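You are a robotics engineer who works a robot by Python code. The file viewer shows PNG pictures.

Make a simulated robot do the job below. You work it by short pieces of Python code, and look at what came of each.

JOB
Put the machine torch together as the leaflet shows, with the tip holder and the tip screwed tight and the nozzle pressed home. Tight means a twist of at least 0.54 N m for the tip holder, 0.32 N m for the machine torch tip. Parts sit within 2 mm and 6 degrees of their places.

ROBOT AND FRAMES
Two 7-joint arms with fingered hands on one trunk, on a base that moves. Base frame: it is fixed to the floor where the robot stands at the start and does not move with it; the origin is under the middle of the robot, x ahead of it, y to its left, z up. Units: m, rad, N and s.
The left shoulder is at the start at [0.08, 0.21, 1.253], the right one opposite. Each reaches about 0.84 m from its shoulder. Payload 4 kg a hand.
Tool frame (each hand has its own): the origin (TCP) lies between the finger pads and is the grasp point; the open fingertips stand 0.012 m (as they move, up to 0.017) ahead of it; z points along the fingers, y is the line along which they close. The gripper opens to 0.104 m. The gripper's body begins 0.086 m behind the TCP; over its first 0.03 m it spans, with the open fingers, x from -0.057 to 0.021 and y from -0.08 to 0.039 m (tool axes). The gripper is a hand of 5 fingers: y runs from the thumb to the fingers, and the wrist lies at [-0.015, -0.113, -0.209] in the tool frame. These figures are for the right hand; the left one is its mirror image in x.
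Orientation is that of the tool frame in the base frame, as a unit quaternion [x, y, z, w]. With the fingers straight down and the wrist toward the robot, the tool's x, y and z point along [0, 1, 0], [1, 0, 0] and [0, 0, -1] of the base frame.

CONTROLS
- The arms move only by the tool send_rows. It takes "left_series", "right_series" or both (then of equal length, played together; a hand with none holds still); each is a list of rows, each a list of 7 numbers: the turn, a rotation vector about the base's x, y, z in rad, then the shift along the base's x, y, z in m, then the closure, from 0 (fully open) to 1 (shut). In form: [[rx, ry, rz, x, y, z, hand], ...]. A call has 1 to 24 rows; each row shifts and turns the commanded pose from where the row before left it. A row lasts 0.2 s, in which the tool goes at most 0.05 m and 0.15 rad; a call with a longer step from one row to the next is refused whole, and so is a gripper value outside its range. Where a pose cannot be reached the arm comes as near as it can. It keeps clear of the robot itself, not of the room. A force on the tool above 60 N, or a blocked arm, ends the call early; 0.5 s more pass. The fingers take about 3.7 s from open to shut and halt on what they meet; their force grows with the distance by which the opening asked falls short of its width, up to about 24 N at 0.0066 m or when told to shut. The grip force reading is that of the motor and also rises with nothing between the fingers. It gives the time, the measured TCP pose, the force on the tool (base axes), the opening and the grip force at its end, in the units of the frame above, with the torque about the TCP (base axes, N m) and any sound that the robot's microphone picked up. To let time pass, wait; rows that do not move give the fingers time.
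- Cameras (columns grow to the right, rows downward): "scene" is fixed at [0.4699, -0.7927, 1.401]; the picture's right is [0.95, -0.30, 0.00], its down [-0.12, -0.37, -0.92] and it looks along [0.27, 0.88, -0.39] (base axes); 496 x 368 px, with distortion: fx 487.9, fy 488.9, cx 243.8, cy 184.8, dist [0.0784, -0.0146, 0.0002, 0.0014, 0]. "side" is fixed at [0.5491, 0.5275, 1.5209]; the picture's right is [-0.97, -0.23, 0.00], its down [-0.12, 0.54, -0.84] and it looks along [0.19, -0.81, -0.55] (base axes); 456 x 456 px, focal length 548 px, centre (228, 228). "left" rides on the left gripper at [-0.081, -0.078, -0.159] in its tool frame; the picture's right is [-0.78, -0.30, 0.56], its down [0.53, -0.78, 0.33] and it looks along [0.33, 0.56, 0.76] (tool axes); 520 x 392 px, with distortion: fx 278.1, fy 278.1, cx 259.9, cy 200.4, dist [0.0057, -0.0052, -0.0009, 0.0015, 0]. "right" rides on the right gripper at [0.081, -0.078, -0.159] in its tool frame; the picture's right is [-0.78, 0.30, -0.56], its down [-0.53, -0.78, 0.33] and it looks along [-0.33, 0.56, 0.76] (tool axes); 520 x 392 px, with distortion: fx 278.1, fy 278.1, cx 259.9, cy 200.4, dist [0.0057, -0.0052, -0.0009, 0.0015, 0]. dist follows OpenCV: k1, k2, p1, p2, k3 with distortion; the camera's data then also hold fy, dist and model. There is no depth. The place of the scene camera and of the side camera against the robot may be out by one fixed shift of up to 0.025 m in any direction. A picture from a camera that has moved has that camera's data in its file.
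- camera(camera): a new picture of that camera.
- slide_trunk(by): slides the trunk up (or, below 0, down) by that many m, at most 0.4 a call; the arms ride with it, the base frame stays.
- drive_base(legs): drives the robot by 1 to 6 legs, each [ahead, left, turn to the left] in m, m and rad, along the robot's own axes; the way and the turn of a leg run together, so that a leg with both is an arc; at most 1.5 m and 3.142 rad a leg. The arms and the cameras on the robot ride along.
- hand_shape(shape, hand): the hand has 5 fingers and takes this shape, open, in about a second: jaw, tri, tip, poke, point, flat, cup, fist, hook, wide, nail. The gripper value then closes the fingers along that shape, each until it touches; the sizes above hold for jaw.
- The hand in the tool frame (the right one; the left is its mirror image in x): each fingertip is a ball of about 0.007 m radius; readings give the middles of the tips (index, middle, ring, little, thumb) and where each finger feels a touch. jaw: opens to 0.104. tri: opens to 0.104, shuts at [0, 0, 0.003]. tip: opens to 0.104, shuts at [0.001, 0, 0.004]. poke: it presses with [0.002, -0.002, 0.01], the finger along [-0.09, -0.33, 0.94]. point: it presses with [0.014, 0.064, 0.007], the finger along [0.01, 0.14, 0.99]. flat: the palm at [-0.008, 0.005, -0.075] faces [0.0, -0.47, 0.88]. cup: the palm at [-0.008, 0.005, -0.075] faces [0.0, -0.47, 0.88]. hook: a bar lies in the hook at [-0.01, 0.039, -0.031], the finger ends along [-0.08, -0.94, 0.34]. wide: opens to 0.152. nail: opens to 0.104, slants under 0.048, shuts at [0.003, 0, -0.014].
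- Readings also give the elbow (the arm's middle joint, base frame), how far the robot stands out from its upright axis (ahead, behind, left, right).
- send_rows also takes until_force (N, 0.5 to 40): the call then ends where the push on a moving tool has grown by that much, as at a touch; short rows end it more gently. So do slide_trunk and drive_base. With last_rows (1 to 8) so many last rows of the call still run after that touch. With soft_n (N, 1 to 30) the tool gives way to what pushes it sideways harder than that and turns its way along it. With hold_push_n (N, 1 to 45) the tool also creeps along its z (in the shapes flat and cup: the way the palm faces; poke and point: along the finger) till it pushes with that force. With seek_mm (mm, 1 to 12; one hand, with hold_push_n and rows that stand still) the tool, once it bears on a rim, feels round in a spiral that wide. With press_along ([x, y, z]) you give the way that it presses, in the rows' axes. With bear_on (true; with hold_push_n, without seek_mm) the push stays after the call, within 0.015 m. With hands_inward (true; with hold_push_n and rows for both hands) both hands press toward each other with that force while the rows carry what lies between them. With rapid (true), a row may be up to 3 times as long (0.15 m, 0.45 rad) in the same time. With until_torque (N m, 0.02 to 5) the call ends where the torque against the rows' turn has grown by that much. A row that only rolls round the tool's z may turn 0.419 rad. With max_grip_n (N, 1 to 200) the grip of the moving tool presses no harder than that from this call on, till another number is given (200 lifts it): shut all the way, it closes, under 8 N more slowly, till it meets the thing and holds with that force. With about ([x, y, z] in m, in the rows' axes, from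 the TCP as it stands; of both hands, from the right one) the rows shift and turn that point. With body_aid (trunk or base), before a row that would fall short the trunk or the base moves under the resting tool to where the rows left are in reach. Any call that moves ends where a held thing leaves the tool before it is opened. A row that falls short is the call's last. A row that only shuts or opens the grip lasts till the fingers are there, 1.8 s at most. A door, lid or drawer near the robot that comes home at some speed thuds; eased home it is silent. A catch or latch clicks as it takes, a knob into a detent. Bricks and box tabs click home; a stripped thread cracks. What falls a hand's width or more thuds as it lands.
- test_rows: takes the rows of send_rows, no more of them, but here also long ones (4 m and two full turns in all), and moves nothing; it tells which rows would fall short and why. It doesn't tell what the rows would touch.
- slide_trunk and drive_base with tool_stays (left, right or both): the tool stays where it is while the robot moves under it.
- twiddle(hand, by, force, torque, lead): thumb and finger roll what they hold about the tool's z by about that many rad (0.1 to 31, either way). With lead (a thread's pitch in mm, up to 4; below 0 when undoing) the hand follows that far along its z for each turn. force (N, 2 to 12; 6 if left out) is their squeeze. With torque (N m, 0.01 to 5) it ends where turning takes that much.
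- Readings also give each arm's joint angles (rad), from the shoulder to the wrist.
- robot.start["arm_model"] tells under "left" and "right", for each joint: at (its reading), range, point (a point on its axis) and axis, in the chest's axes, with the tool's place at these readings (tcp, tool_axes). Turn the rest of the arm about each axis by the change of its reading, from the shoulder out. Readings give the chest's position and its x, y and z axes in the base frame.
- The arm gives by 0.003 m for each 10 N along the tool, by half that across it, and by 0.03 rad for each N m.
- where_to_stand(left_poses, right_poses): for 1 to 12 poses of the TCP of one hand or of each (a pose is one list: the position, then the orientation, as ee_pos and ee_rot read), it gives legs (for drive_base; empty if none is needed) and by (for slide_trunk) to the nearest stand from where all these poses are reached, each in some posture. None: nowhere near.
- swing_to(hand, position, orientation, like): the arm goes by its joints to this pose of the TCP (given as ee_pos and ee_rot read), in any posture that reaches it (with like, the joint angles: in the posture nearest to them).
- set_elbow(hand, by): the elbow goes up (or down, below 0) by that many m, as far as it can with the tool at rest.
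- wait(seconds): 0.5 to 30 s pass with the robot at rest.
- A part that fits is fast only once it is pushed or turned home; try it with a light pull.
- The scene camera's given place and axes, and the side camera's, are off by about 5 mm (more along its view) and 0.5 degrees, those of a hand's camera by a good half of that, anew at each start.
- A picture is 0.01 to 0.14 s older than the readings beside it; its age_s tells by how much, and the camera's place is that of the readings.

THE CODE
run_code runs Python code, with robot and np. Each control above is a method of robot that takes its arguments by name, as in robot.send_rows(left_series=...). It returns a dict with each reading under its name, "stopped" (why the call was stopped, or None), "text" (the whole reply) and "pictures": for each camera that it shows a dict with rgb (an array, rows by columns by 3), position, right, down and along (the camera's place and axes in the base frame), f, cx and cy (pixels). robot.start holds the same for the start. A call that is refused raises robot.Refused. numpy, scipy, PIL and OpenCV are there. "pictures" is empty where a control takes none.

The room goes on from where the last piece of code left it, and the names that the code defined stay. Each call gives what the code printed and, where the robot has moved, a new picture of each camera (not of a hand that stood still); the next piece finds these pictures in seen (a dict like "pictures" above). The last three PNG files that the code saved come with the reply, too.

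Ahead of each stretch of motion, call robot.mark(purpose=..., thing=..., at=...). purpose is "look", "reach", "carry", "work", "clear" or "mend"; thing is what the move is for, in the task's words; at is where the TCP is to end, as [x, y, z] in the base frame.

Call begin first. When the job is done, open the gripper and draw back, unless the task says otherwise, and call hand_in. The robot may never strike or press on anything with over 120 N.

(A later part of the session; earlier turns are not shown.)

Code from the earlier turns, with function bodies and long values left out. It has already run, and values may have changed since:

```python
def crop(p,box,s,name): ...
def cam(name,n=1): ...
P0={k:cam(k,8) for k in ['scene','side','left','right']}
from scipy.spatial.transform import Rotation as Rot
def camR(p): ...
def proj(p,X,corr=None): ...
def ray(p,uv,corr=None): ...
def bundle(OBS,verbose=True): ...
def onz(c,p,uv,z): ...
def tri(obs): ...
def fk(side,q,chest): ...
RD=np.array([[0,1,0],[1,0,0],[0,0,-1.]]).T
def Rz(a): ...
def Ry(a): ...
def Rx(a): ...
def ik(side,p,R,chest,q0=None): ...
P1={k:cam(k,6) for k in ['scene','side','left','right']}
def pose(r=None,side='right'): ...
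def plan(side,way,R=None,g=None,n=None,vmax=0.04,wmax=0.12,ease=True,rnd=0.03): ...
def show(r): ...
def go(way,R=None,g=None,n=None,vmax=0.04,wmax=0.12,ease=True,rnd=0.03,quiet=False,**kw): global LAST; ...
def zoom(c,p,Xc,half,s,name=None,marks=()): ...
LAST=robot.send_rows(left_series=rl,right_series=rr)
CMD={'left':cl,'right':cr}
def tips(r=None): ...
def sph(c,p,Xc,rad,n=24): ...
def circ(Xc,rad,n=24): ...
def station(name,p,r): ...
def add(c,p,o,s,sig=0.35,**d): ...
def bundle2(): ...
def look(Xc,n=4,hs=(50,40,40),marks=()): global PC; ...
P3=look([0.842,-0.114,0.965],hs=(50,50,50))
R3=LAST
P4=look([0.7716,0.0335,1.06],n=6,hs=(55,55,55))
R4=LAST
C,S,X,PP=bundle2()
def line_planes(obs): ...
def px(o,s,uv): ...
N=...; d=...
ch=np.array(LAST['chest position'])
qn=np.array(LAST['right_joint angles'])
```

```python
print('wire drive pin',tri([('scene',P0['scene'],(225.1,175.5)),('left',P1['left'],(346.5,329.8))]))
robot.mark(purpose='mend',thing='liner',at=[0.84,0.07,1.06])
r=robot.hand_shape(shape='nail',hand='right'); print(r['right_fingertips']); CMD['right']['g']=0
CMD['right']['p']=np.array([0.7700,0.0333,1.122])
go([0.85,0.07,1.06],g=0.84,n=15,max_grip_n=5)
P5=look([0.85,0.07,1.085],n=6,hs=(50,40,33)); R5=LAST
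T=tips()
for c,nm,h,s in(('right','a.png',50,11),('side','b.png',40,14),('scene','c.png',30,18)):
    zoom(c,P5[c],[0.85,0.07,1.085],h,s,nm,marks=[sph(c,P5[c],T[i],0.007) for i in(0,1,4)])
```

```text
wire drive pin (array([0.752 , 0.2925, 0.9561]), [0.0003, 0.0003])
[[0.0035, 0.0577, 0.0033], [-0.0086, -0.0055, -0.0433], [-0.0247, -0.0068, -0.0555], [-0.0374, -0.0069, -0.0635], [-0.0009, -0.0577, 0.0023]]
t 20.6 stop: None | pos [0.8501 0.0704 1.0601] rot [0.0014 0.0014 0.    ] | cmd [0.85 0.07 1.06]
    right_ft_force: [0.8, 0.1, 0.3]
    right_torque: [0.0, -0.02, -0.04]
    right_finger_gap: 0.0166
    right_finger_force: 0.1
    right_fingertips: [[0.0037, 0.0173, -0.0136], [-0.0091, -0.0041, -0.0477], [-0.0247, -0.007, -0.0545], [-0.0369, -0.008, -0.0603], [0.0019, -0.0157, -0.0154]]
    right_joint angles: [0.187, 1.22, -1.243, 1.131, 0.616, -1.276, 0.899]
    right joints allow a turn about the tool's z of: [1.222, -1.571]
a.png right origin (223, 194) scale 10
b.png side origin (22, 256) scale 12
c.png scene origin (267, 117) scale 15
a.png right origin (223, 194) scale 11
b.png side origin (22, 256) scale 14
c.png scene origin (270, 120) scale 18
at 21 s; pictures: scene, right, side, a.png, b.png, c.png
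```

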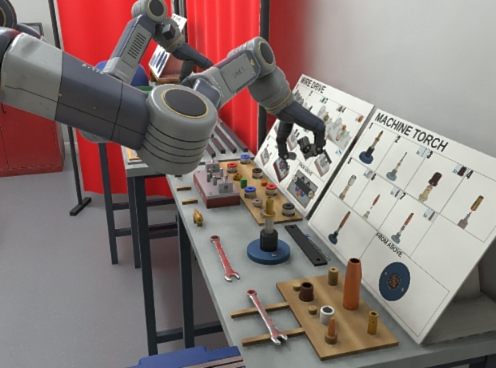

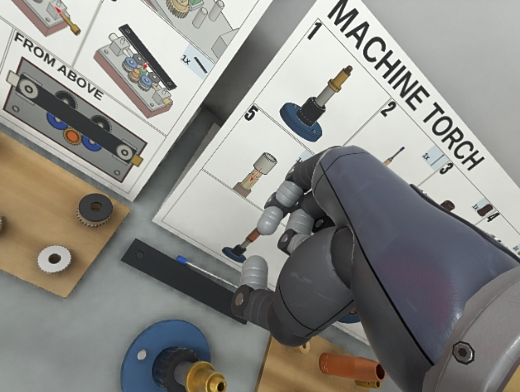

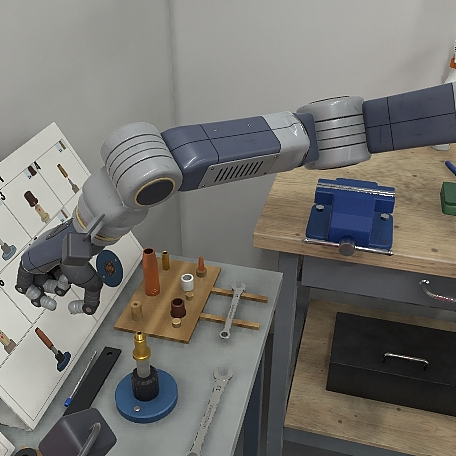

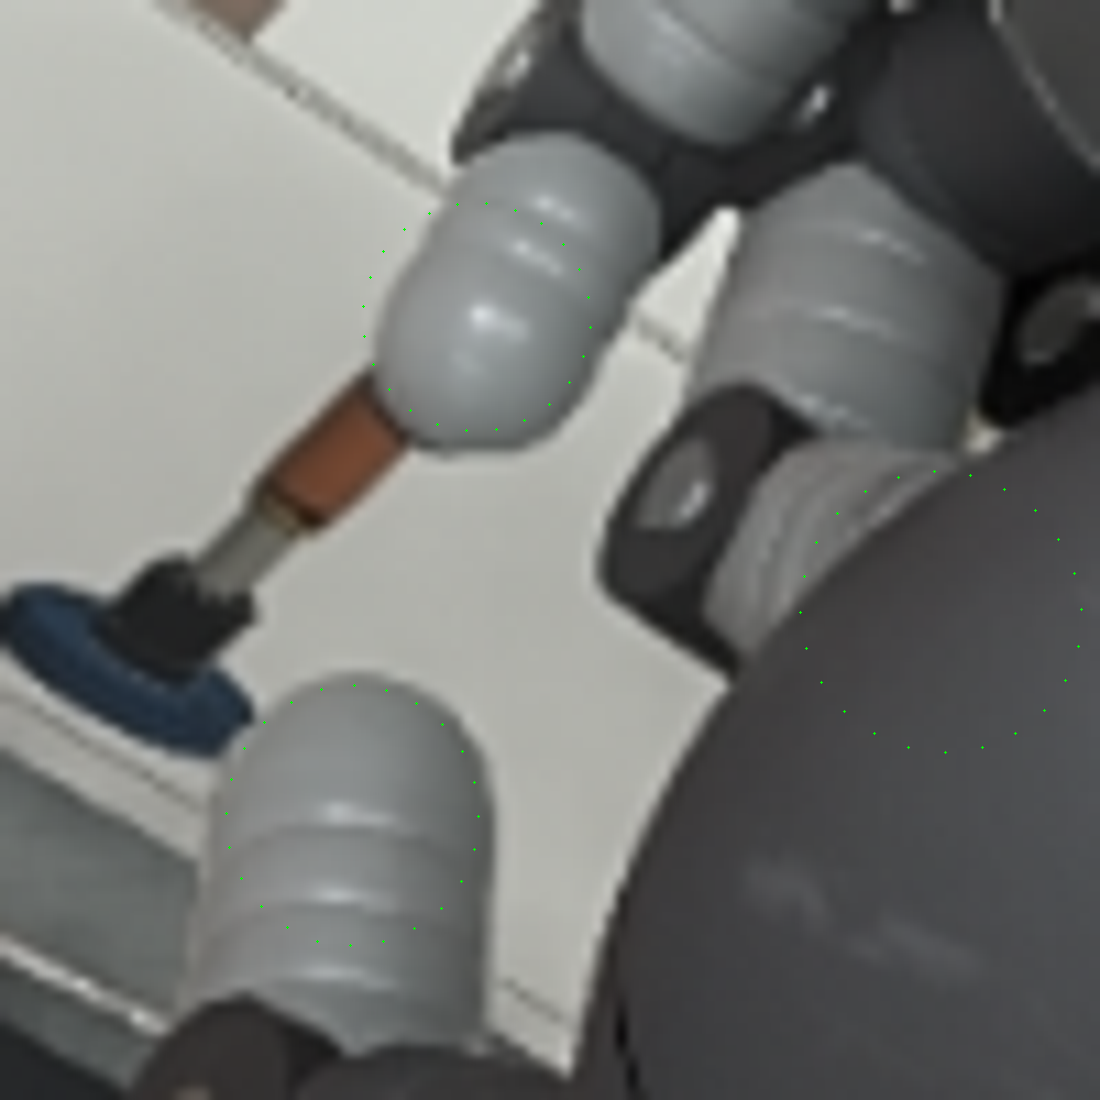

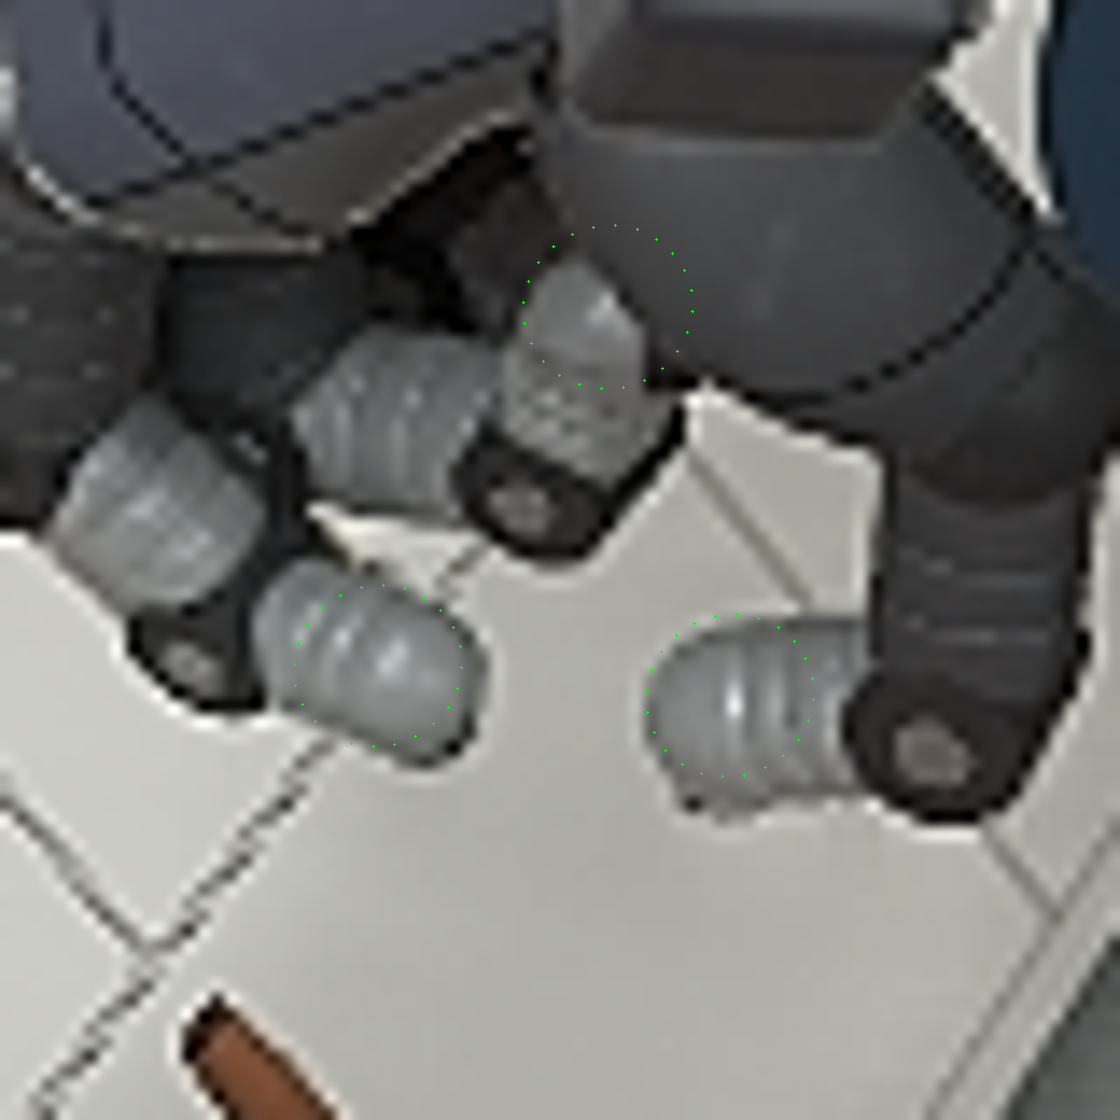

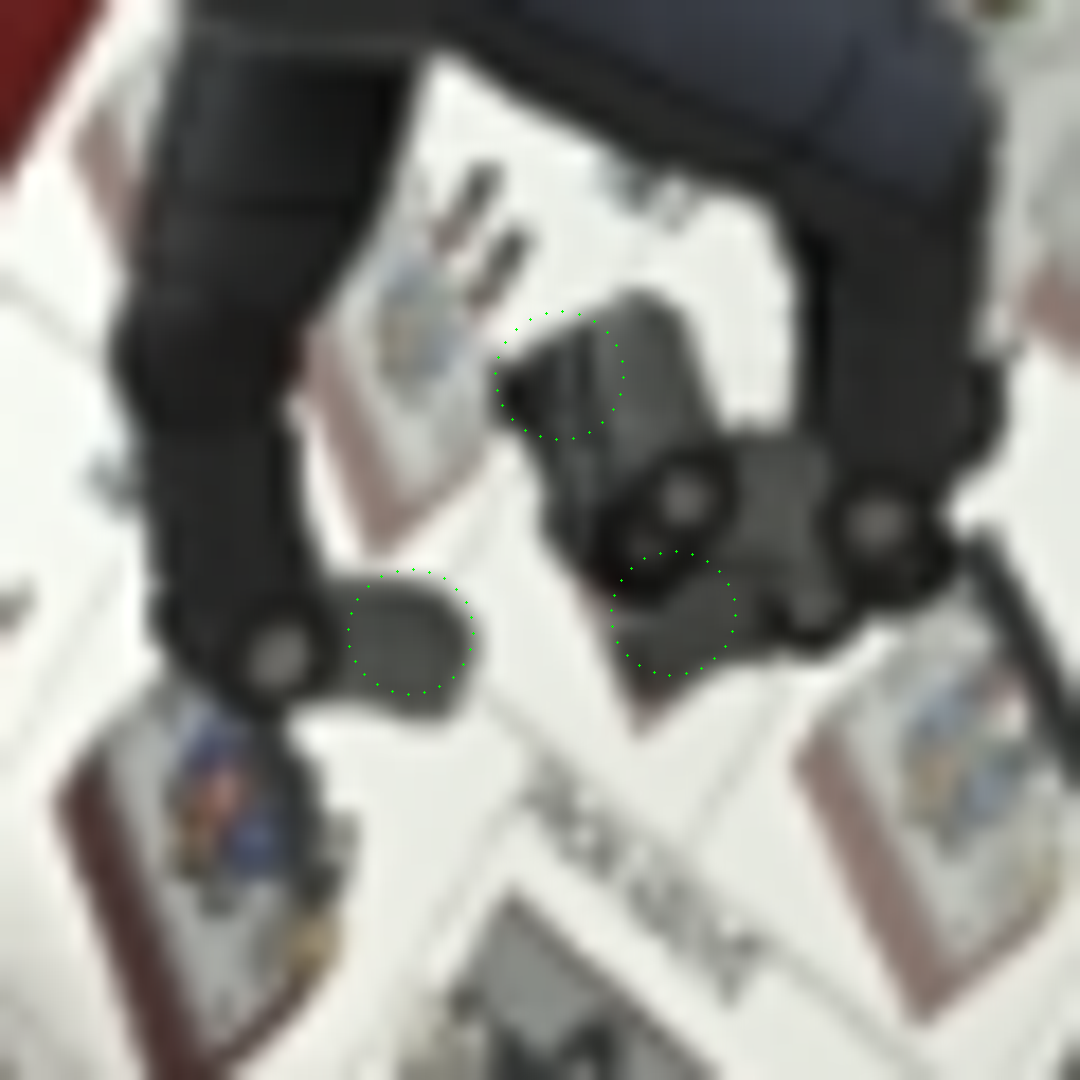

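```python
x,e=tri([('right',PP['3'],px((184,205),10,(703,448))),('side',P3['side'],px((83,231),10,(503,366))),('scene',P3['scene'],px((285,196),10,(500,360)))])
print('old cap top in tool',RD.T@(x-np.array([0.8386,-0.1136,0.9923])),e)
robot.mark(purpose='mend',thing='liner',at=[0.858,0.10,0.905])
r=robot.hand_shape(shape='tip',hand='right'); CMD['right']['g']=0
LAST=robot.slide_trunk(by=-0.08); CMD['right']['p']=CMD['right']['p']-[0,0,0.08]; CMD['left']['p']=CMD['left']['p']-[0,0,0.08]; show(LAST)
RP=Rz(0.03)@Rx(-np.radians(25))@RD
rows,_=plan('right',[0.858,0.10,0.908],RP,0.86,n=16)
t=robot.test_rows(right_series=rows)['text']; print(t)
if 'every row is in reach' in t:
    go([0.858,0.10,0.908],RP,0.86,n=16)
P6=look([0.865,0.09,0.895],n=4,hs=(60,40,33)); R6=LAST
```

```text
old cap top in tool [-0.0001  0.001  -0.0023] [0.0003, 0.0003, 0.0001]
t 23.0 stop: None | pos [0.8503 0.0697 0.9807] rot [0.0014 0.0014 0.    ] | cmd [0.85 0.07 0.98]
    right_ft_force: [-1.3, 0.4, -0.7]
    right_torque: [0.04, 0.01, 0.0]
    right_finger_gap: 0.0972
    right_finger_force: 0.1
    right_fingertips: [[0.0009, 0.0571, 0.0036], [-0.0091, -0.0041, -0.0477], [-0.0247, -0.007, -0.0545], [-0.0369, -0.008, -0.0603], [0.0, -0.0588, 0.0023]]
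    right_joint angles: [0.19, 1.223, -1.25, 1.133, 0.621, -1.274, 0.904]
every row is in reach
right fingertips at the last pose, as now bent (base frame): [[0.915, 0.1, 0.905], [0.854, 0.111, 0.954], [0.851, 0.1, 0.968], [0.85, 0.092, 0.979], [0.799, 0.097, 0.906]]
t 26.8 stop: None | pos [0.8587 0.1009 0.908 ] rot [-0.4306 -0.0029  0.0299] | cmd [0.858 0.1   0.908]
    right_ft_force: [-0.7, -0.3, 0.4]
    right_torque: [0.02, 0.01, 0.02]
    right_finger_gap: 0.0173
    right_finger_force: 3.8
    right_fingertips: [[0.0021, 0.0129, 0.0044], [-0.0087, -0.0032, -0.048], [-0.0246, -0.0069, -0.0557], [-0.0368, -0.0078, -0.0622], [0.0004, -0.0155, 0.0028]]
    right_joint angles: [-0.223, 1.232, -1.396, 0.639, 0.459, -1.286, 0.867]
    right joints allow a turn about the tool's z of: [0.524, -1.222]
a.png right origin (188, 190) scale 8
b.png side origin (27, 369) scale 12
c.png scene origin (266, 195) scale 15
at 27 s; pictures: scene, right, left, side, a.png, b.png, c.png
```

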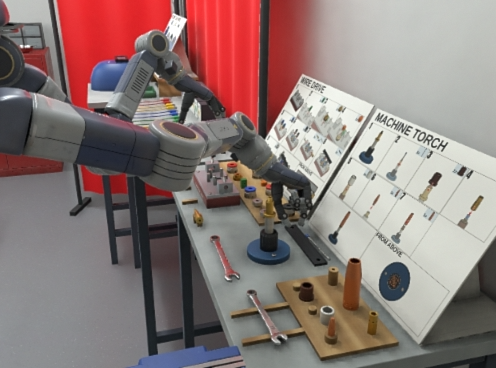

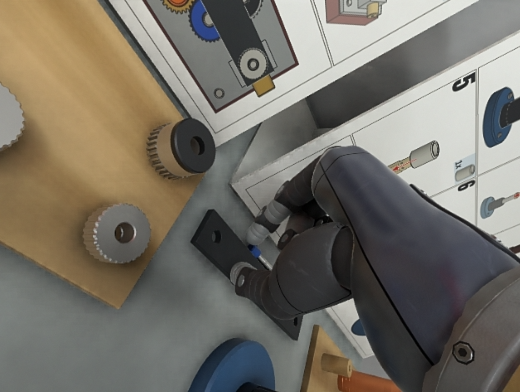

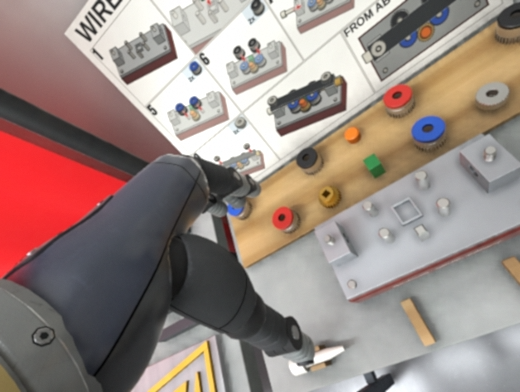

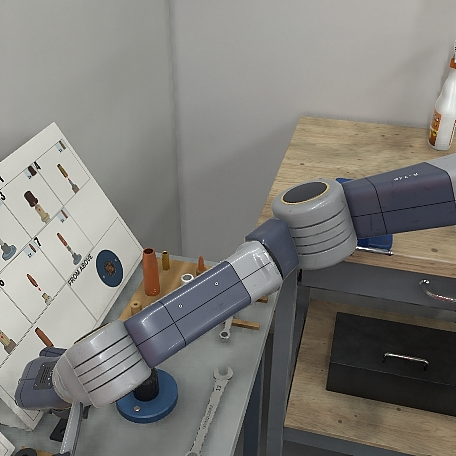

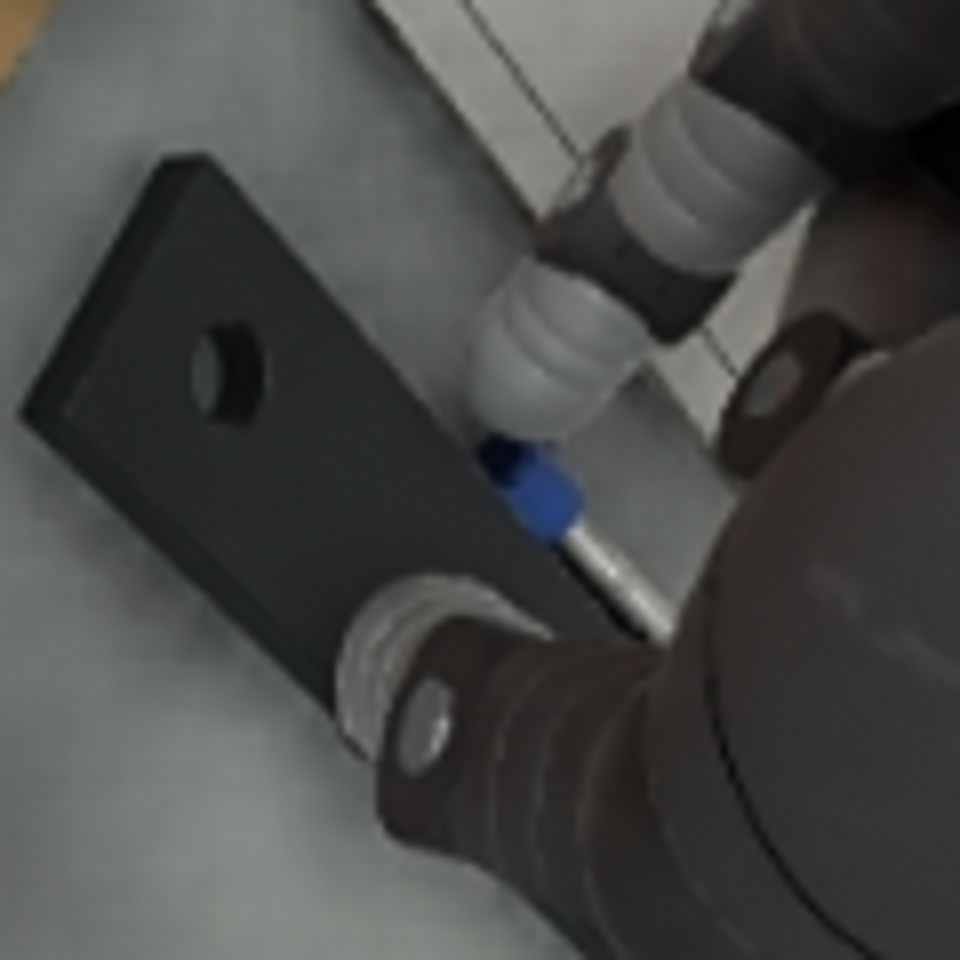

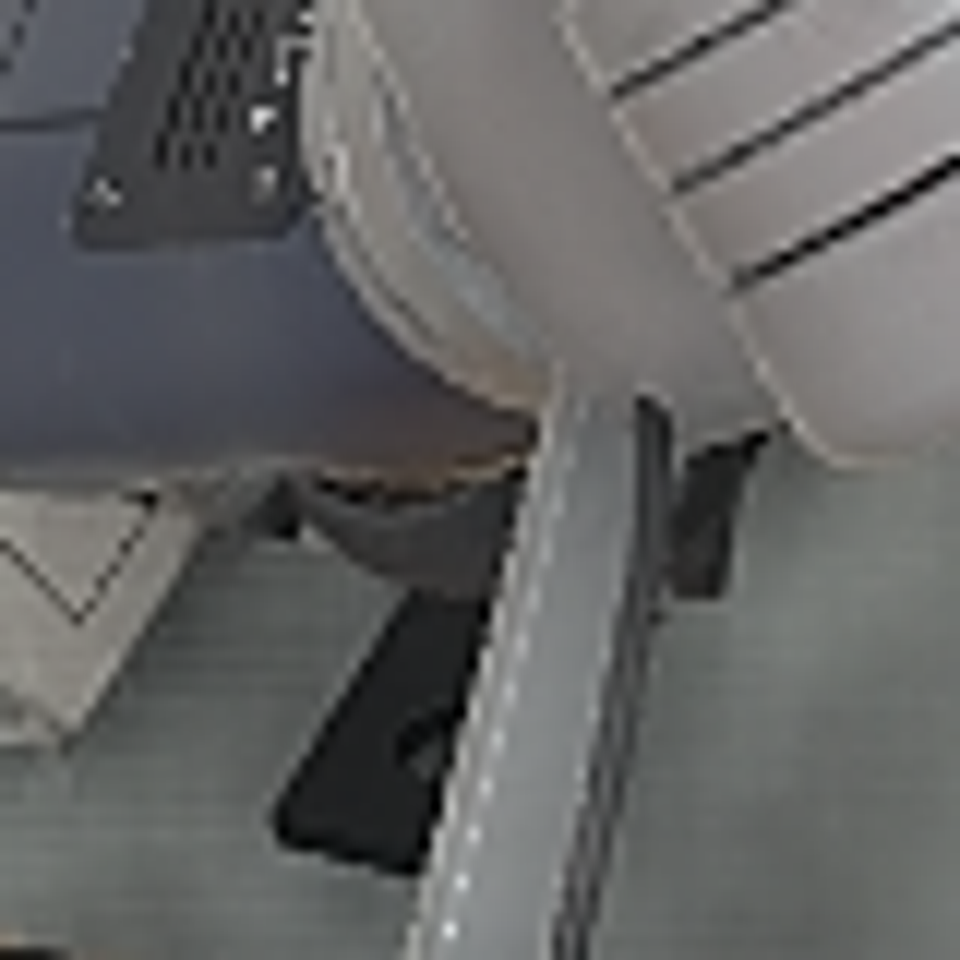

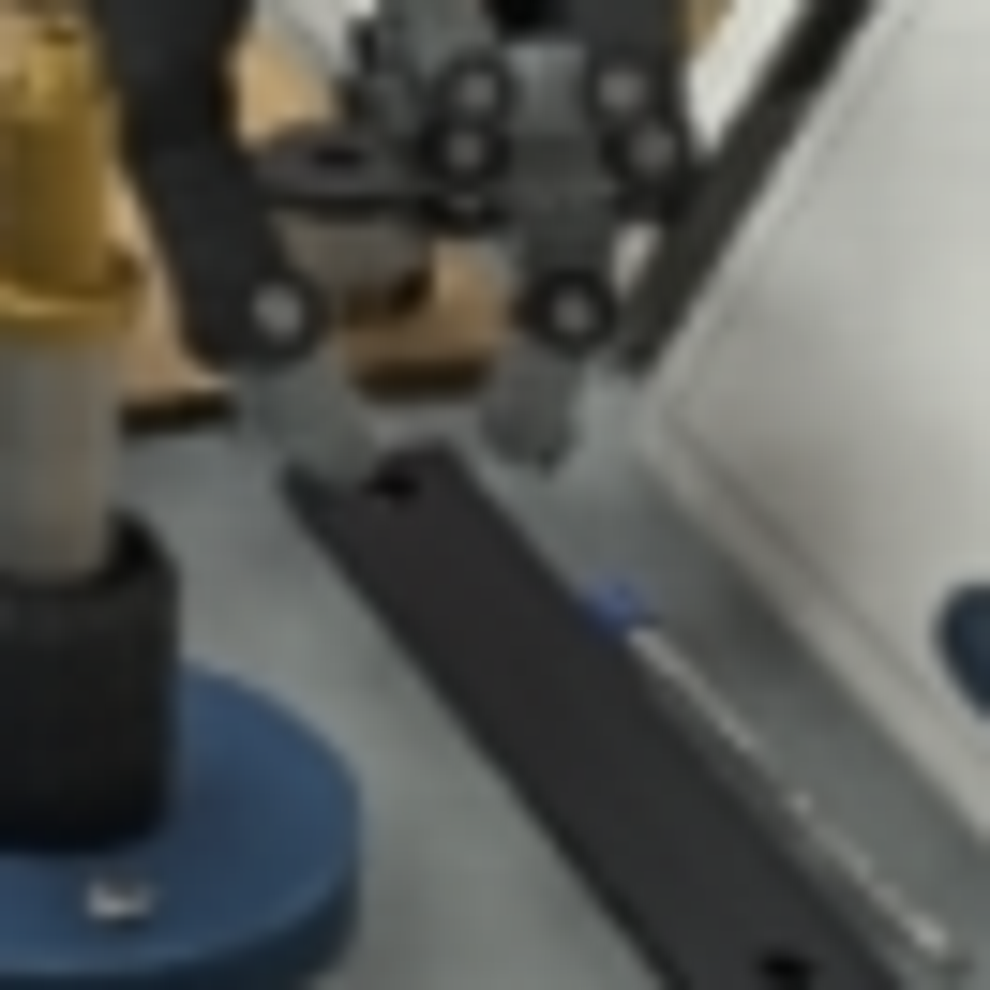

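```python
def rows_to(rows,**kw):
    global LAST
    r=robot.send_rows(right_series=[[float(v) for v in x] for x in rows],**kw); LAST=r
    c=CMD['right']; c['g']=rows[-1][6]
    if r['stopped'] or 'hold_push_n' in kw or 'soft_n' in kw or 'about' in kw:
        c['p'],c['R']=pose(r)
    else:
        for x in rows:
            c['p']=c['p']+np.array(x[3:6]); c['R']=Rot.from_rotvec(x[:3]).as_matrix()@c['R']
    show(r); return r
robot.mark(purpose='mend',thing='liner',at=[0.846,0.10,0.895])
go([0.8675,0.099,0.899],n=3,quiet=True)
g=CMD['right']['g']
r=rows_to([[0,0,0,0,0,-0.001,g]]*8,until_force=3)
```

```text
t 29.0 stop: stopped in row 3 (right hand): the force on the tool changed by as much as was asked; the commanded pose now lies on the row's line, as far along as the tool got | pos [0.8676 0.0988 0.8976] rot [-0.4306 -0.0029  0.0299] | cmd [0.8676 0.0988 0.8976]
    right_ft_force: [-0.5, 0.3, 2.3]
    right_torque: [0.03, 0.05, 0.0]
    right_finger_gap: 0.0148
    right_finger_force: 0.0
    right_fingertips: [[0.0004, 0.0138, 0.0034], [-0.009, -0.004, -0.0474], [-0.0249, -0.0078, -0.0552], [-0.0368, -0.0078, -0.0622], [-0.0011, -0.0153, 0.0033]]
    right_touch: [-, -, -, -, [0.0028, -0.0198, 0.0134]]
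    right_joint angles: [-0.258, 1.229, -1.384, 0.546, 0.461, -1.23, 0.846]
    right joints allow a turn about the tool's z of: [0.349, -1.047]
    stopped in row 3 (right hand): the force on the tool changed by as much as was asked; the commanded pose now lies on the row's line, as far along as the tool got
at 29 s; pictures: scene, right, side
```

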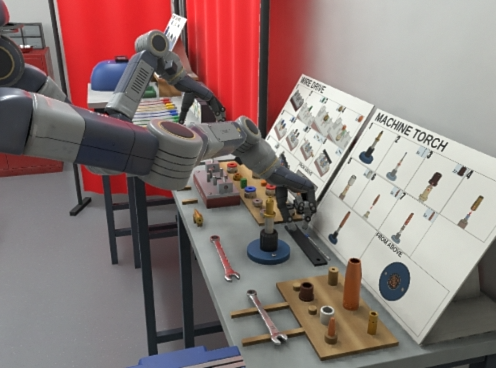

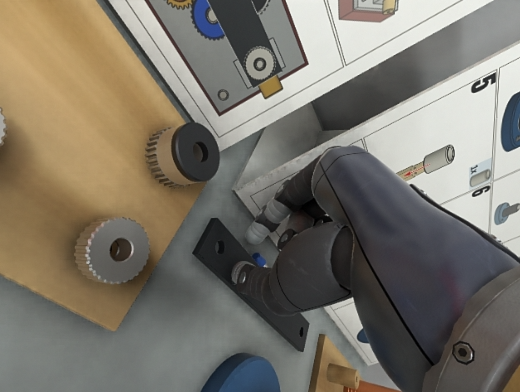

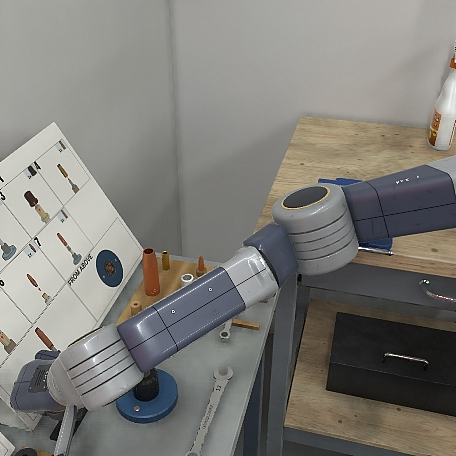

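```python
print('wd board corners',onz('right',P6['right'],(118,307),.881),onz('right',P6['right'],(205,172),.881))
print('leaflet corners',onz('right',P6['right'],(231,184),.882),onz('right',P6['right'],(217,148),.882))
print('black roller',tri([('right',P6['right'],(197,146)),('right',P5['right'],(96,207))]),'grey',tri([('right',P6['right'],(126,232)),('right',P5['right'],(54,258))]))
go(CMD['right']['p']+[-0.0055,0,0.0003],n=1,quiet=True)
r=rows_to([[0,0,0,0,0,-0.001,g]]*6,until_force=3)
```

```text
wd board corners [0.794  0.1507 0.881 ] [0.8922 0.1479 0.881 ]
leaflet corners [0.9039 0.1228 0.882 ] [0.9149 0.1503 0.882 ]
black roller (array([0.8754, 0.1789, 0.9099]), [0.0001, 0.0001]) grey (array([0.8175, 0.1809, 0.9041]), [0.0001, 0.0001])
t 31.4 stop: stopped in row 6 (right hand): the force on the tool changed by as much as was asked; the commanded pose now lies on the row's line, as far along as the tool got | pos [0.8619 0.1004 0.8975] rot [-0.4333 -0.0029  0.0271] | cmd [0.8619 0.1004 0.8975]
    right_ft_force: [-0.1, -0.5, 0.4]
    right_torque: [0.0, 0.0, 0.02]
    right_finger_gap: 0.0149
    right_finger_force: 6.0
    right_fingertips: [[0.0014, 0.0119, 0.0027], [-0.0091, -0.0033, -0.0505], [-0.0237, -0.0067, -0.0576], [-0.0368, -0.0076, -0.0635], [-0.0004, -0.0133, 0.0017]]
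    right_touch: [[0.0011, 0.0131, 0.0107], -, -, -, [0.0004, -0.015, 0.0105]]
    right_joint angles: [-0.246, 1.218, -1.388, 0.581, 0.45, -1.246, 0.862]
    right joints allow a turn about the tool's z of: [0.349, -1.047]
    stopped in row 6 (right hand): the force on the tool changed by as much as was asked; the commanded pose now lies on the row's line, as far along as the tool got
at 31 s; pictures: scene, right, side
```

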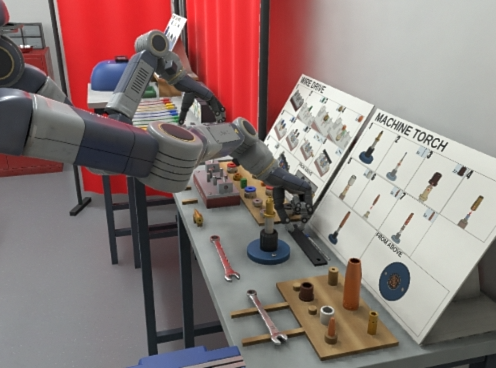

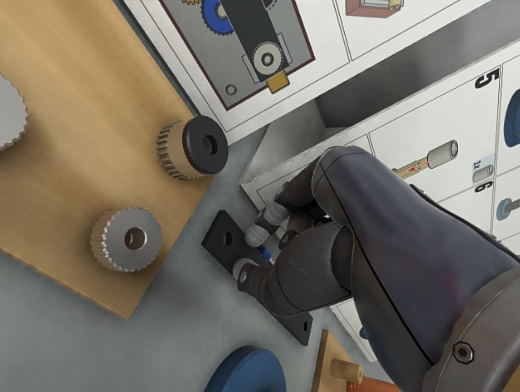

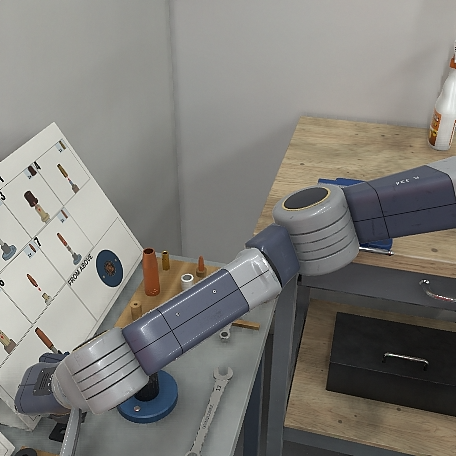

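```python
robot.mark(purpose='mend',thing='liner',at=[0.84,0.079,0.895])
u=np.diff((lambda t:3*t**2-2*t**3)(np.linspace(0,1,9)))
r=rows_to([[0,0,0,0,0,-0.0015,g]]+[[0,0,0,-0.022*k,-0.021*k,0,g] for k in u])
P7=look([0.855,0.06,0.89],n=4,hs=(80,60,45)); R7=LAST
```

```text
t 33.5 stop: None | pos [0.8405 0.0793 0.8956] rot [-0.4378 -0.0071  0.0314] | cmd [0.8399 0.0794 0.896 ]
    right_ft_force: [1.4, 0.2, 4.0]
    right_torque: [-0.04, -0.03, 0.04]
    right_finger_gap: 0.0161
    right_finger_force: 4.3
    right_fingertips: [[0.0007, 0.0143, 0.0025], [-0.0074, -0.0025, -0.0569], [-0.0243, -0.005, -0.0637], [-0.0372, -0.0061, -0.0686], [-0.0001, -0.012, 0.0018]]
    right_touch: [[0.0015, 0.0145, 0.0101], -, -, -, [0.0007, -0.014, 0.0109]]
    right_joint angles: [-0.113, 1.175, -1.415, 0.808, 0.401, -1.335, 0.906]
    right joints allow a turn about the tool's z of: [0.698, -1.396]
a.png right origin (183, 168) scale 6
b.png side origin (24, 336) scale 8
c.png scene origin (255, 192) scale 11
at 34 s; pictures: scene, right, side, a.png, b.png, c.png
```

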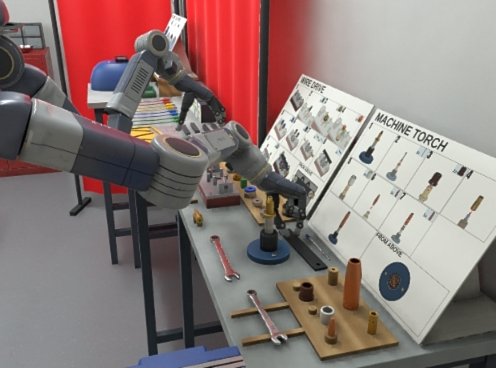

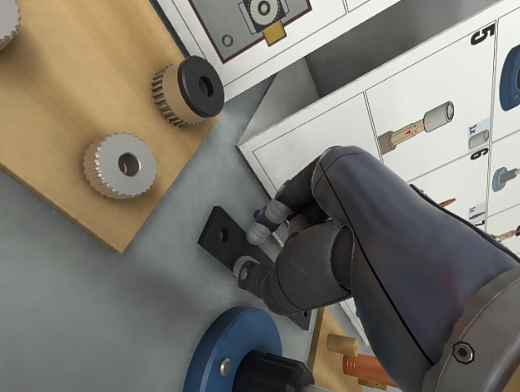

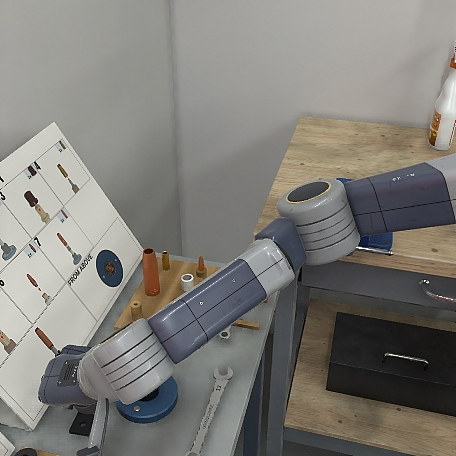

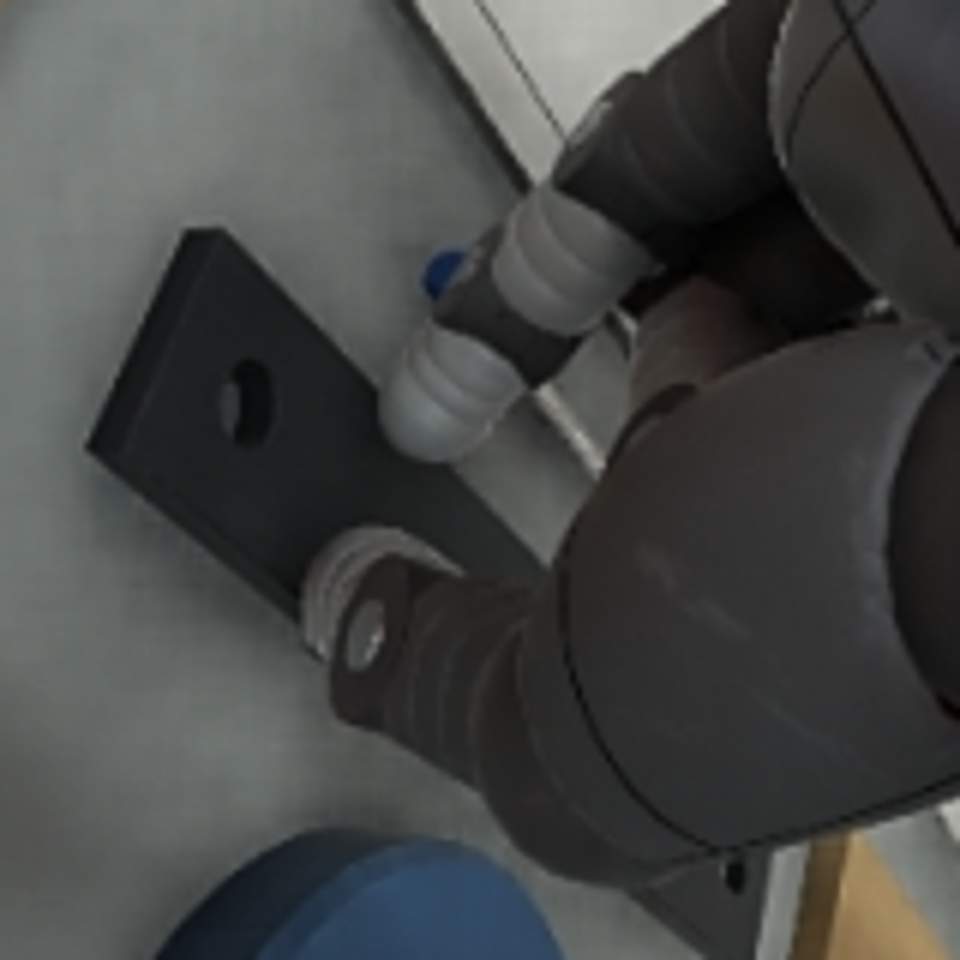

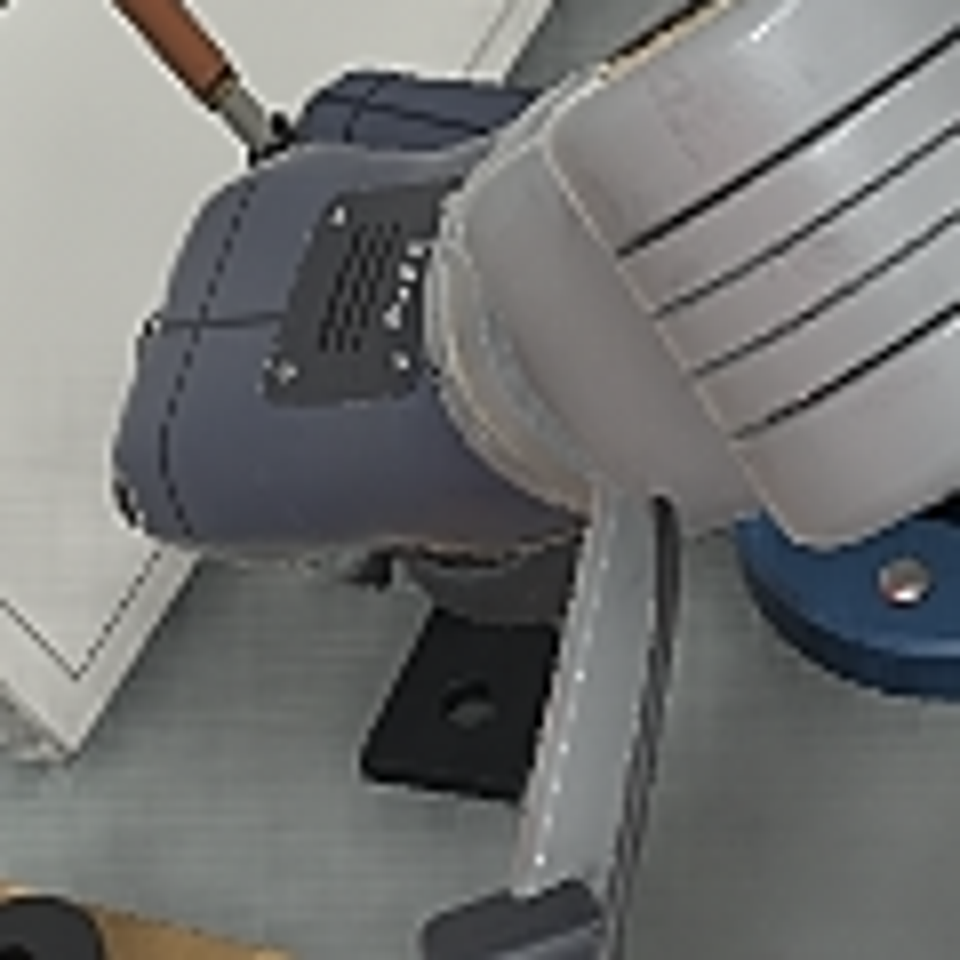

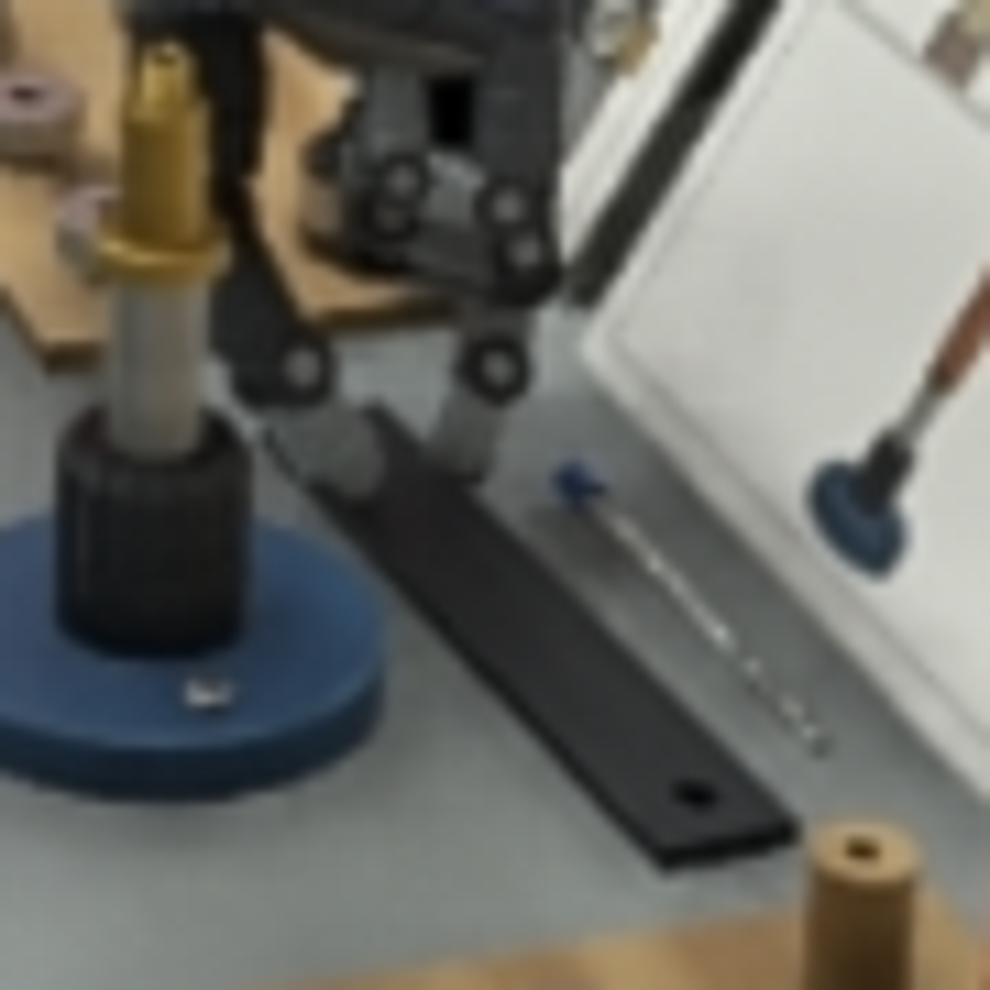

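```python
print('bar corners',onz('right',P7['right'],px((183,168),6,(220,228)),.885),onz('right',P7['right'],px((183,168),6,(86,445)),.881),onz('scene',P7['scene'],px((255,192),11,(800,822)),.885))
robot.mark(purpose='mend',thing='liner',at=[0.8767,0.0714,0.894])
RP=Rz(0.03)@Rx(-np.radians(12))@RD
go([[0.842,0.079,0.912],[0.8765,0.0714,0.912],[0.8765,0.0714,0.897]],RP,g=0.89,n=8,rnd=0.008)
g=0.89
P8=look([0.876,0.07,0.89],n=4,hs=(40,40,25)); R8=LAST
```

```text
bar corners [0.8536 0.1141 0.885 ] [0.8257 0.1135 0.881 ] [ 0.8621 -0.0562  0.885 ]
t 35.6 stop: None | pos [0.8769 0.0702 0.8951] rot [-0.214  -0.0071  0.034 ] | cmd [0.8765 0.0714 0.897 ]
    right_ft_force: [0.1, 0.6, -0.4]
    right_torque: [0.02, 0.01, 0.0]
    right_finger_gap: 0.0127
    right_finger_force: 0.5
    right_fingertips: [[0.001, 0.009, 0.0028], [-0.009, -0.0046, -0.0499], [-0.0254, -0.0065, -0.0581], [-0.0361, -0.0075, -0.0628], [-0.0005, -0.0095, 0.002]]
    right_joint angles: [-0.019, 1.162, -1.302, 0.77, 0.473, -1.129, 0.838]
    right joints allow a turn about the tool's z of: [0.698, -1.222]
a.png right origin (208, 213) scale 12
b.png side origin (27, 359) scale 12
c.png scene origin (282, 208) scale 20
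at 36 s; pictures: scene, right, side, a.png, b.png, c.png
```

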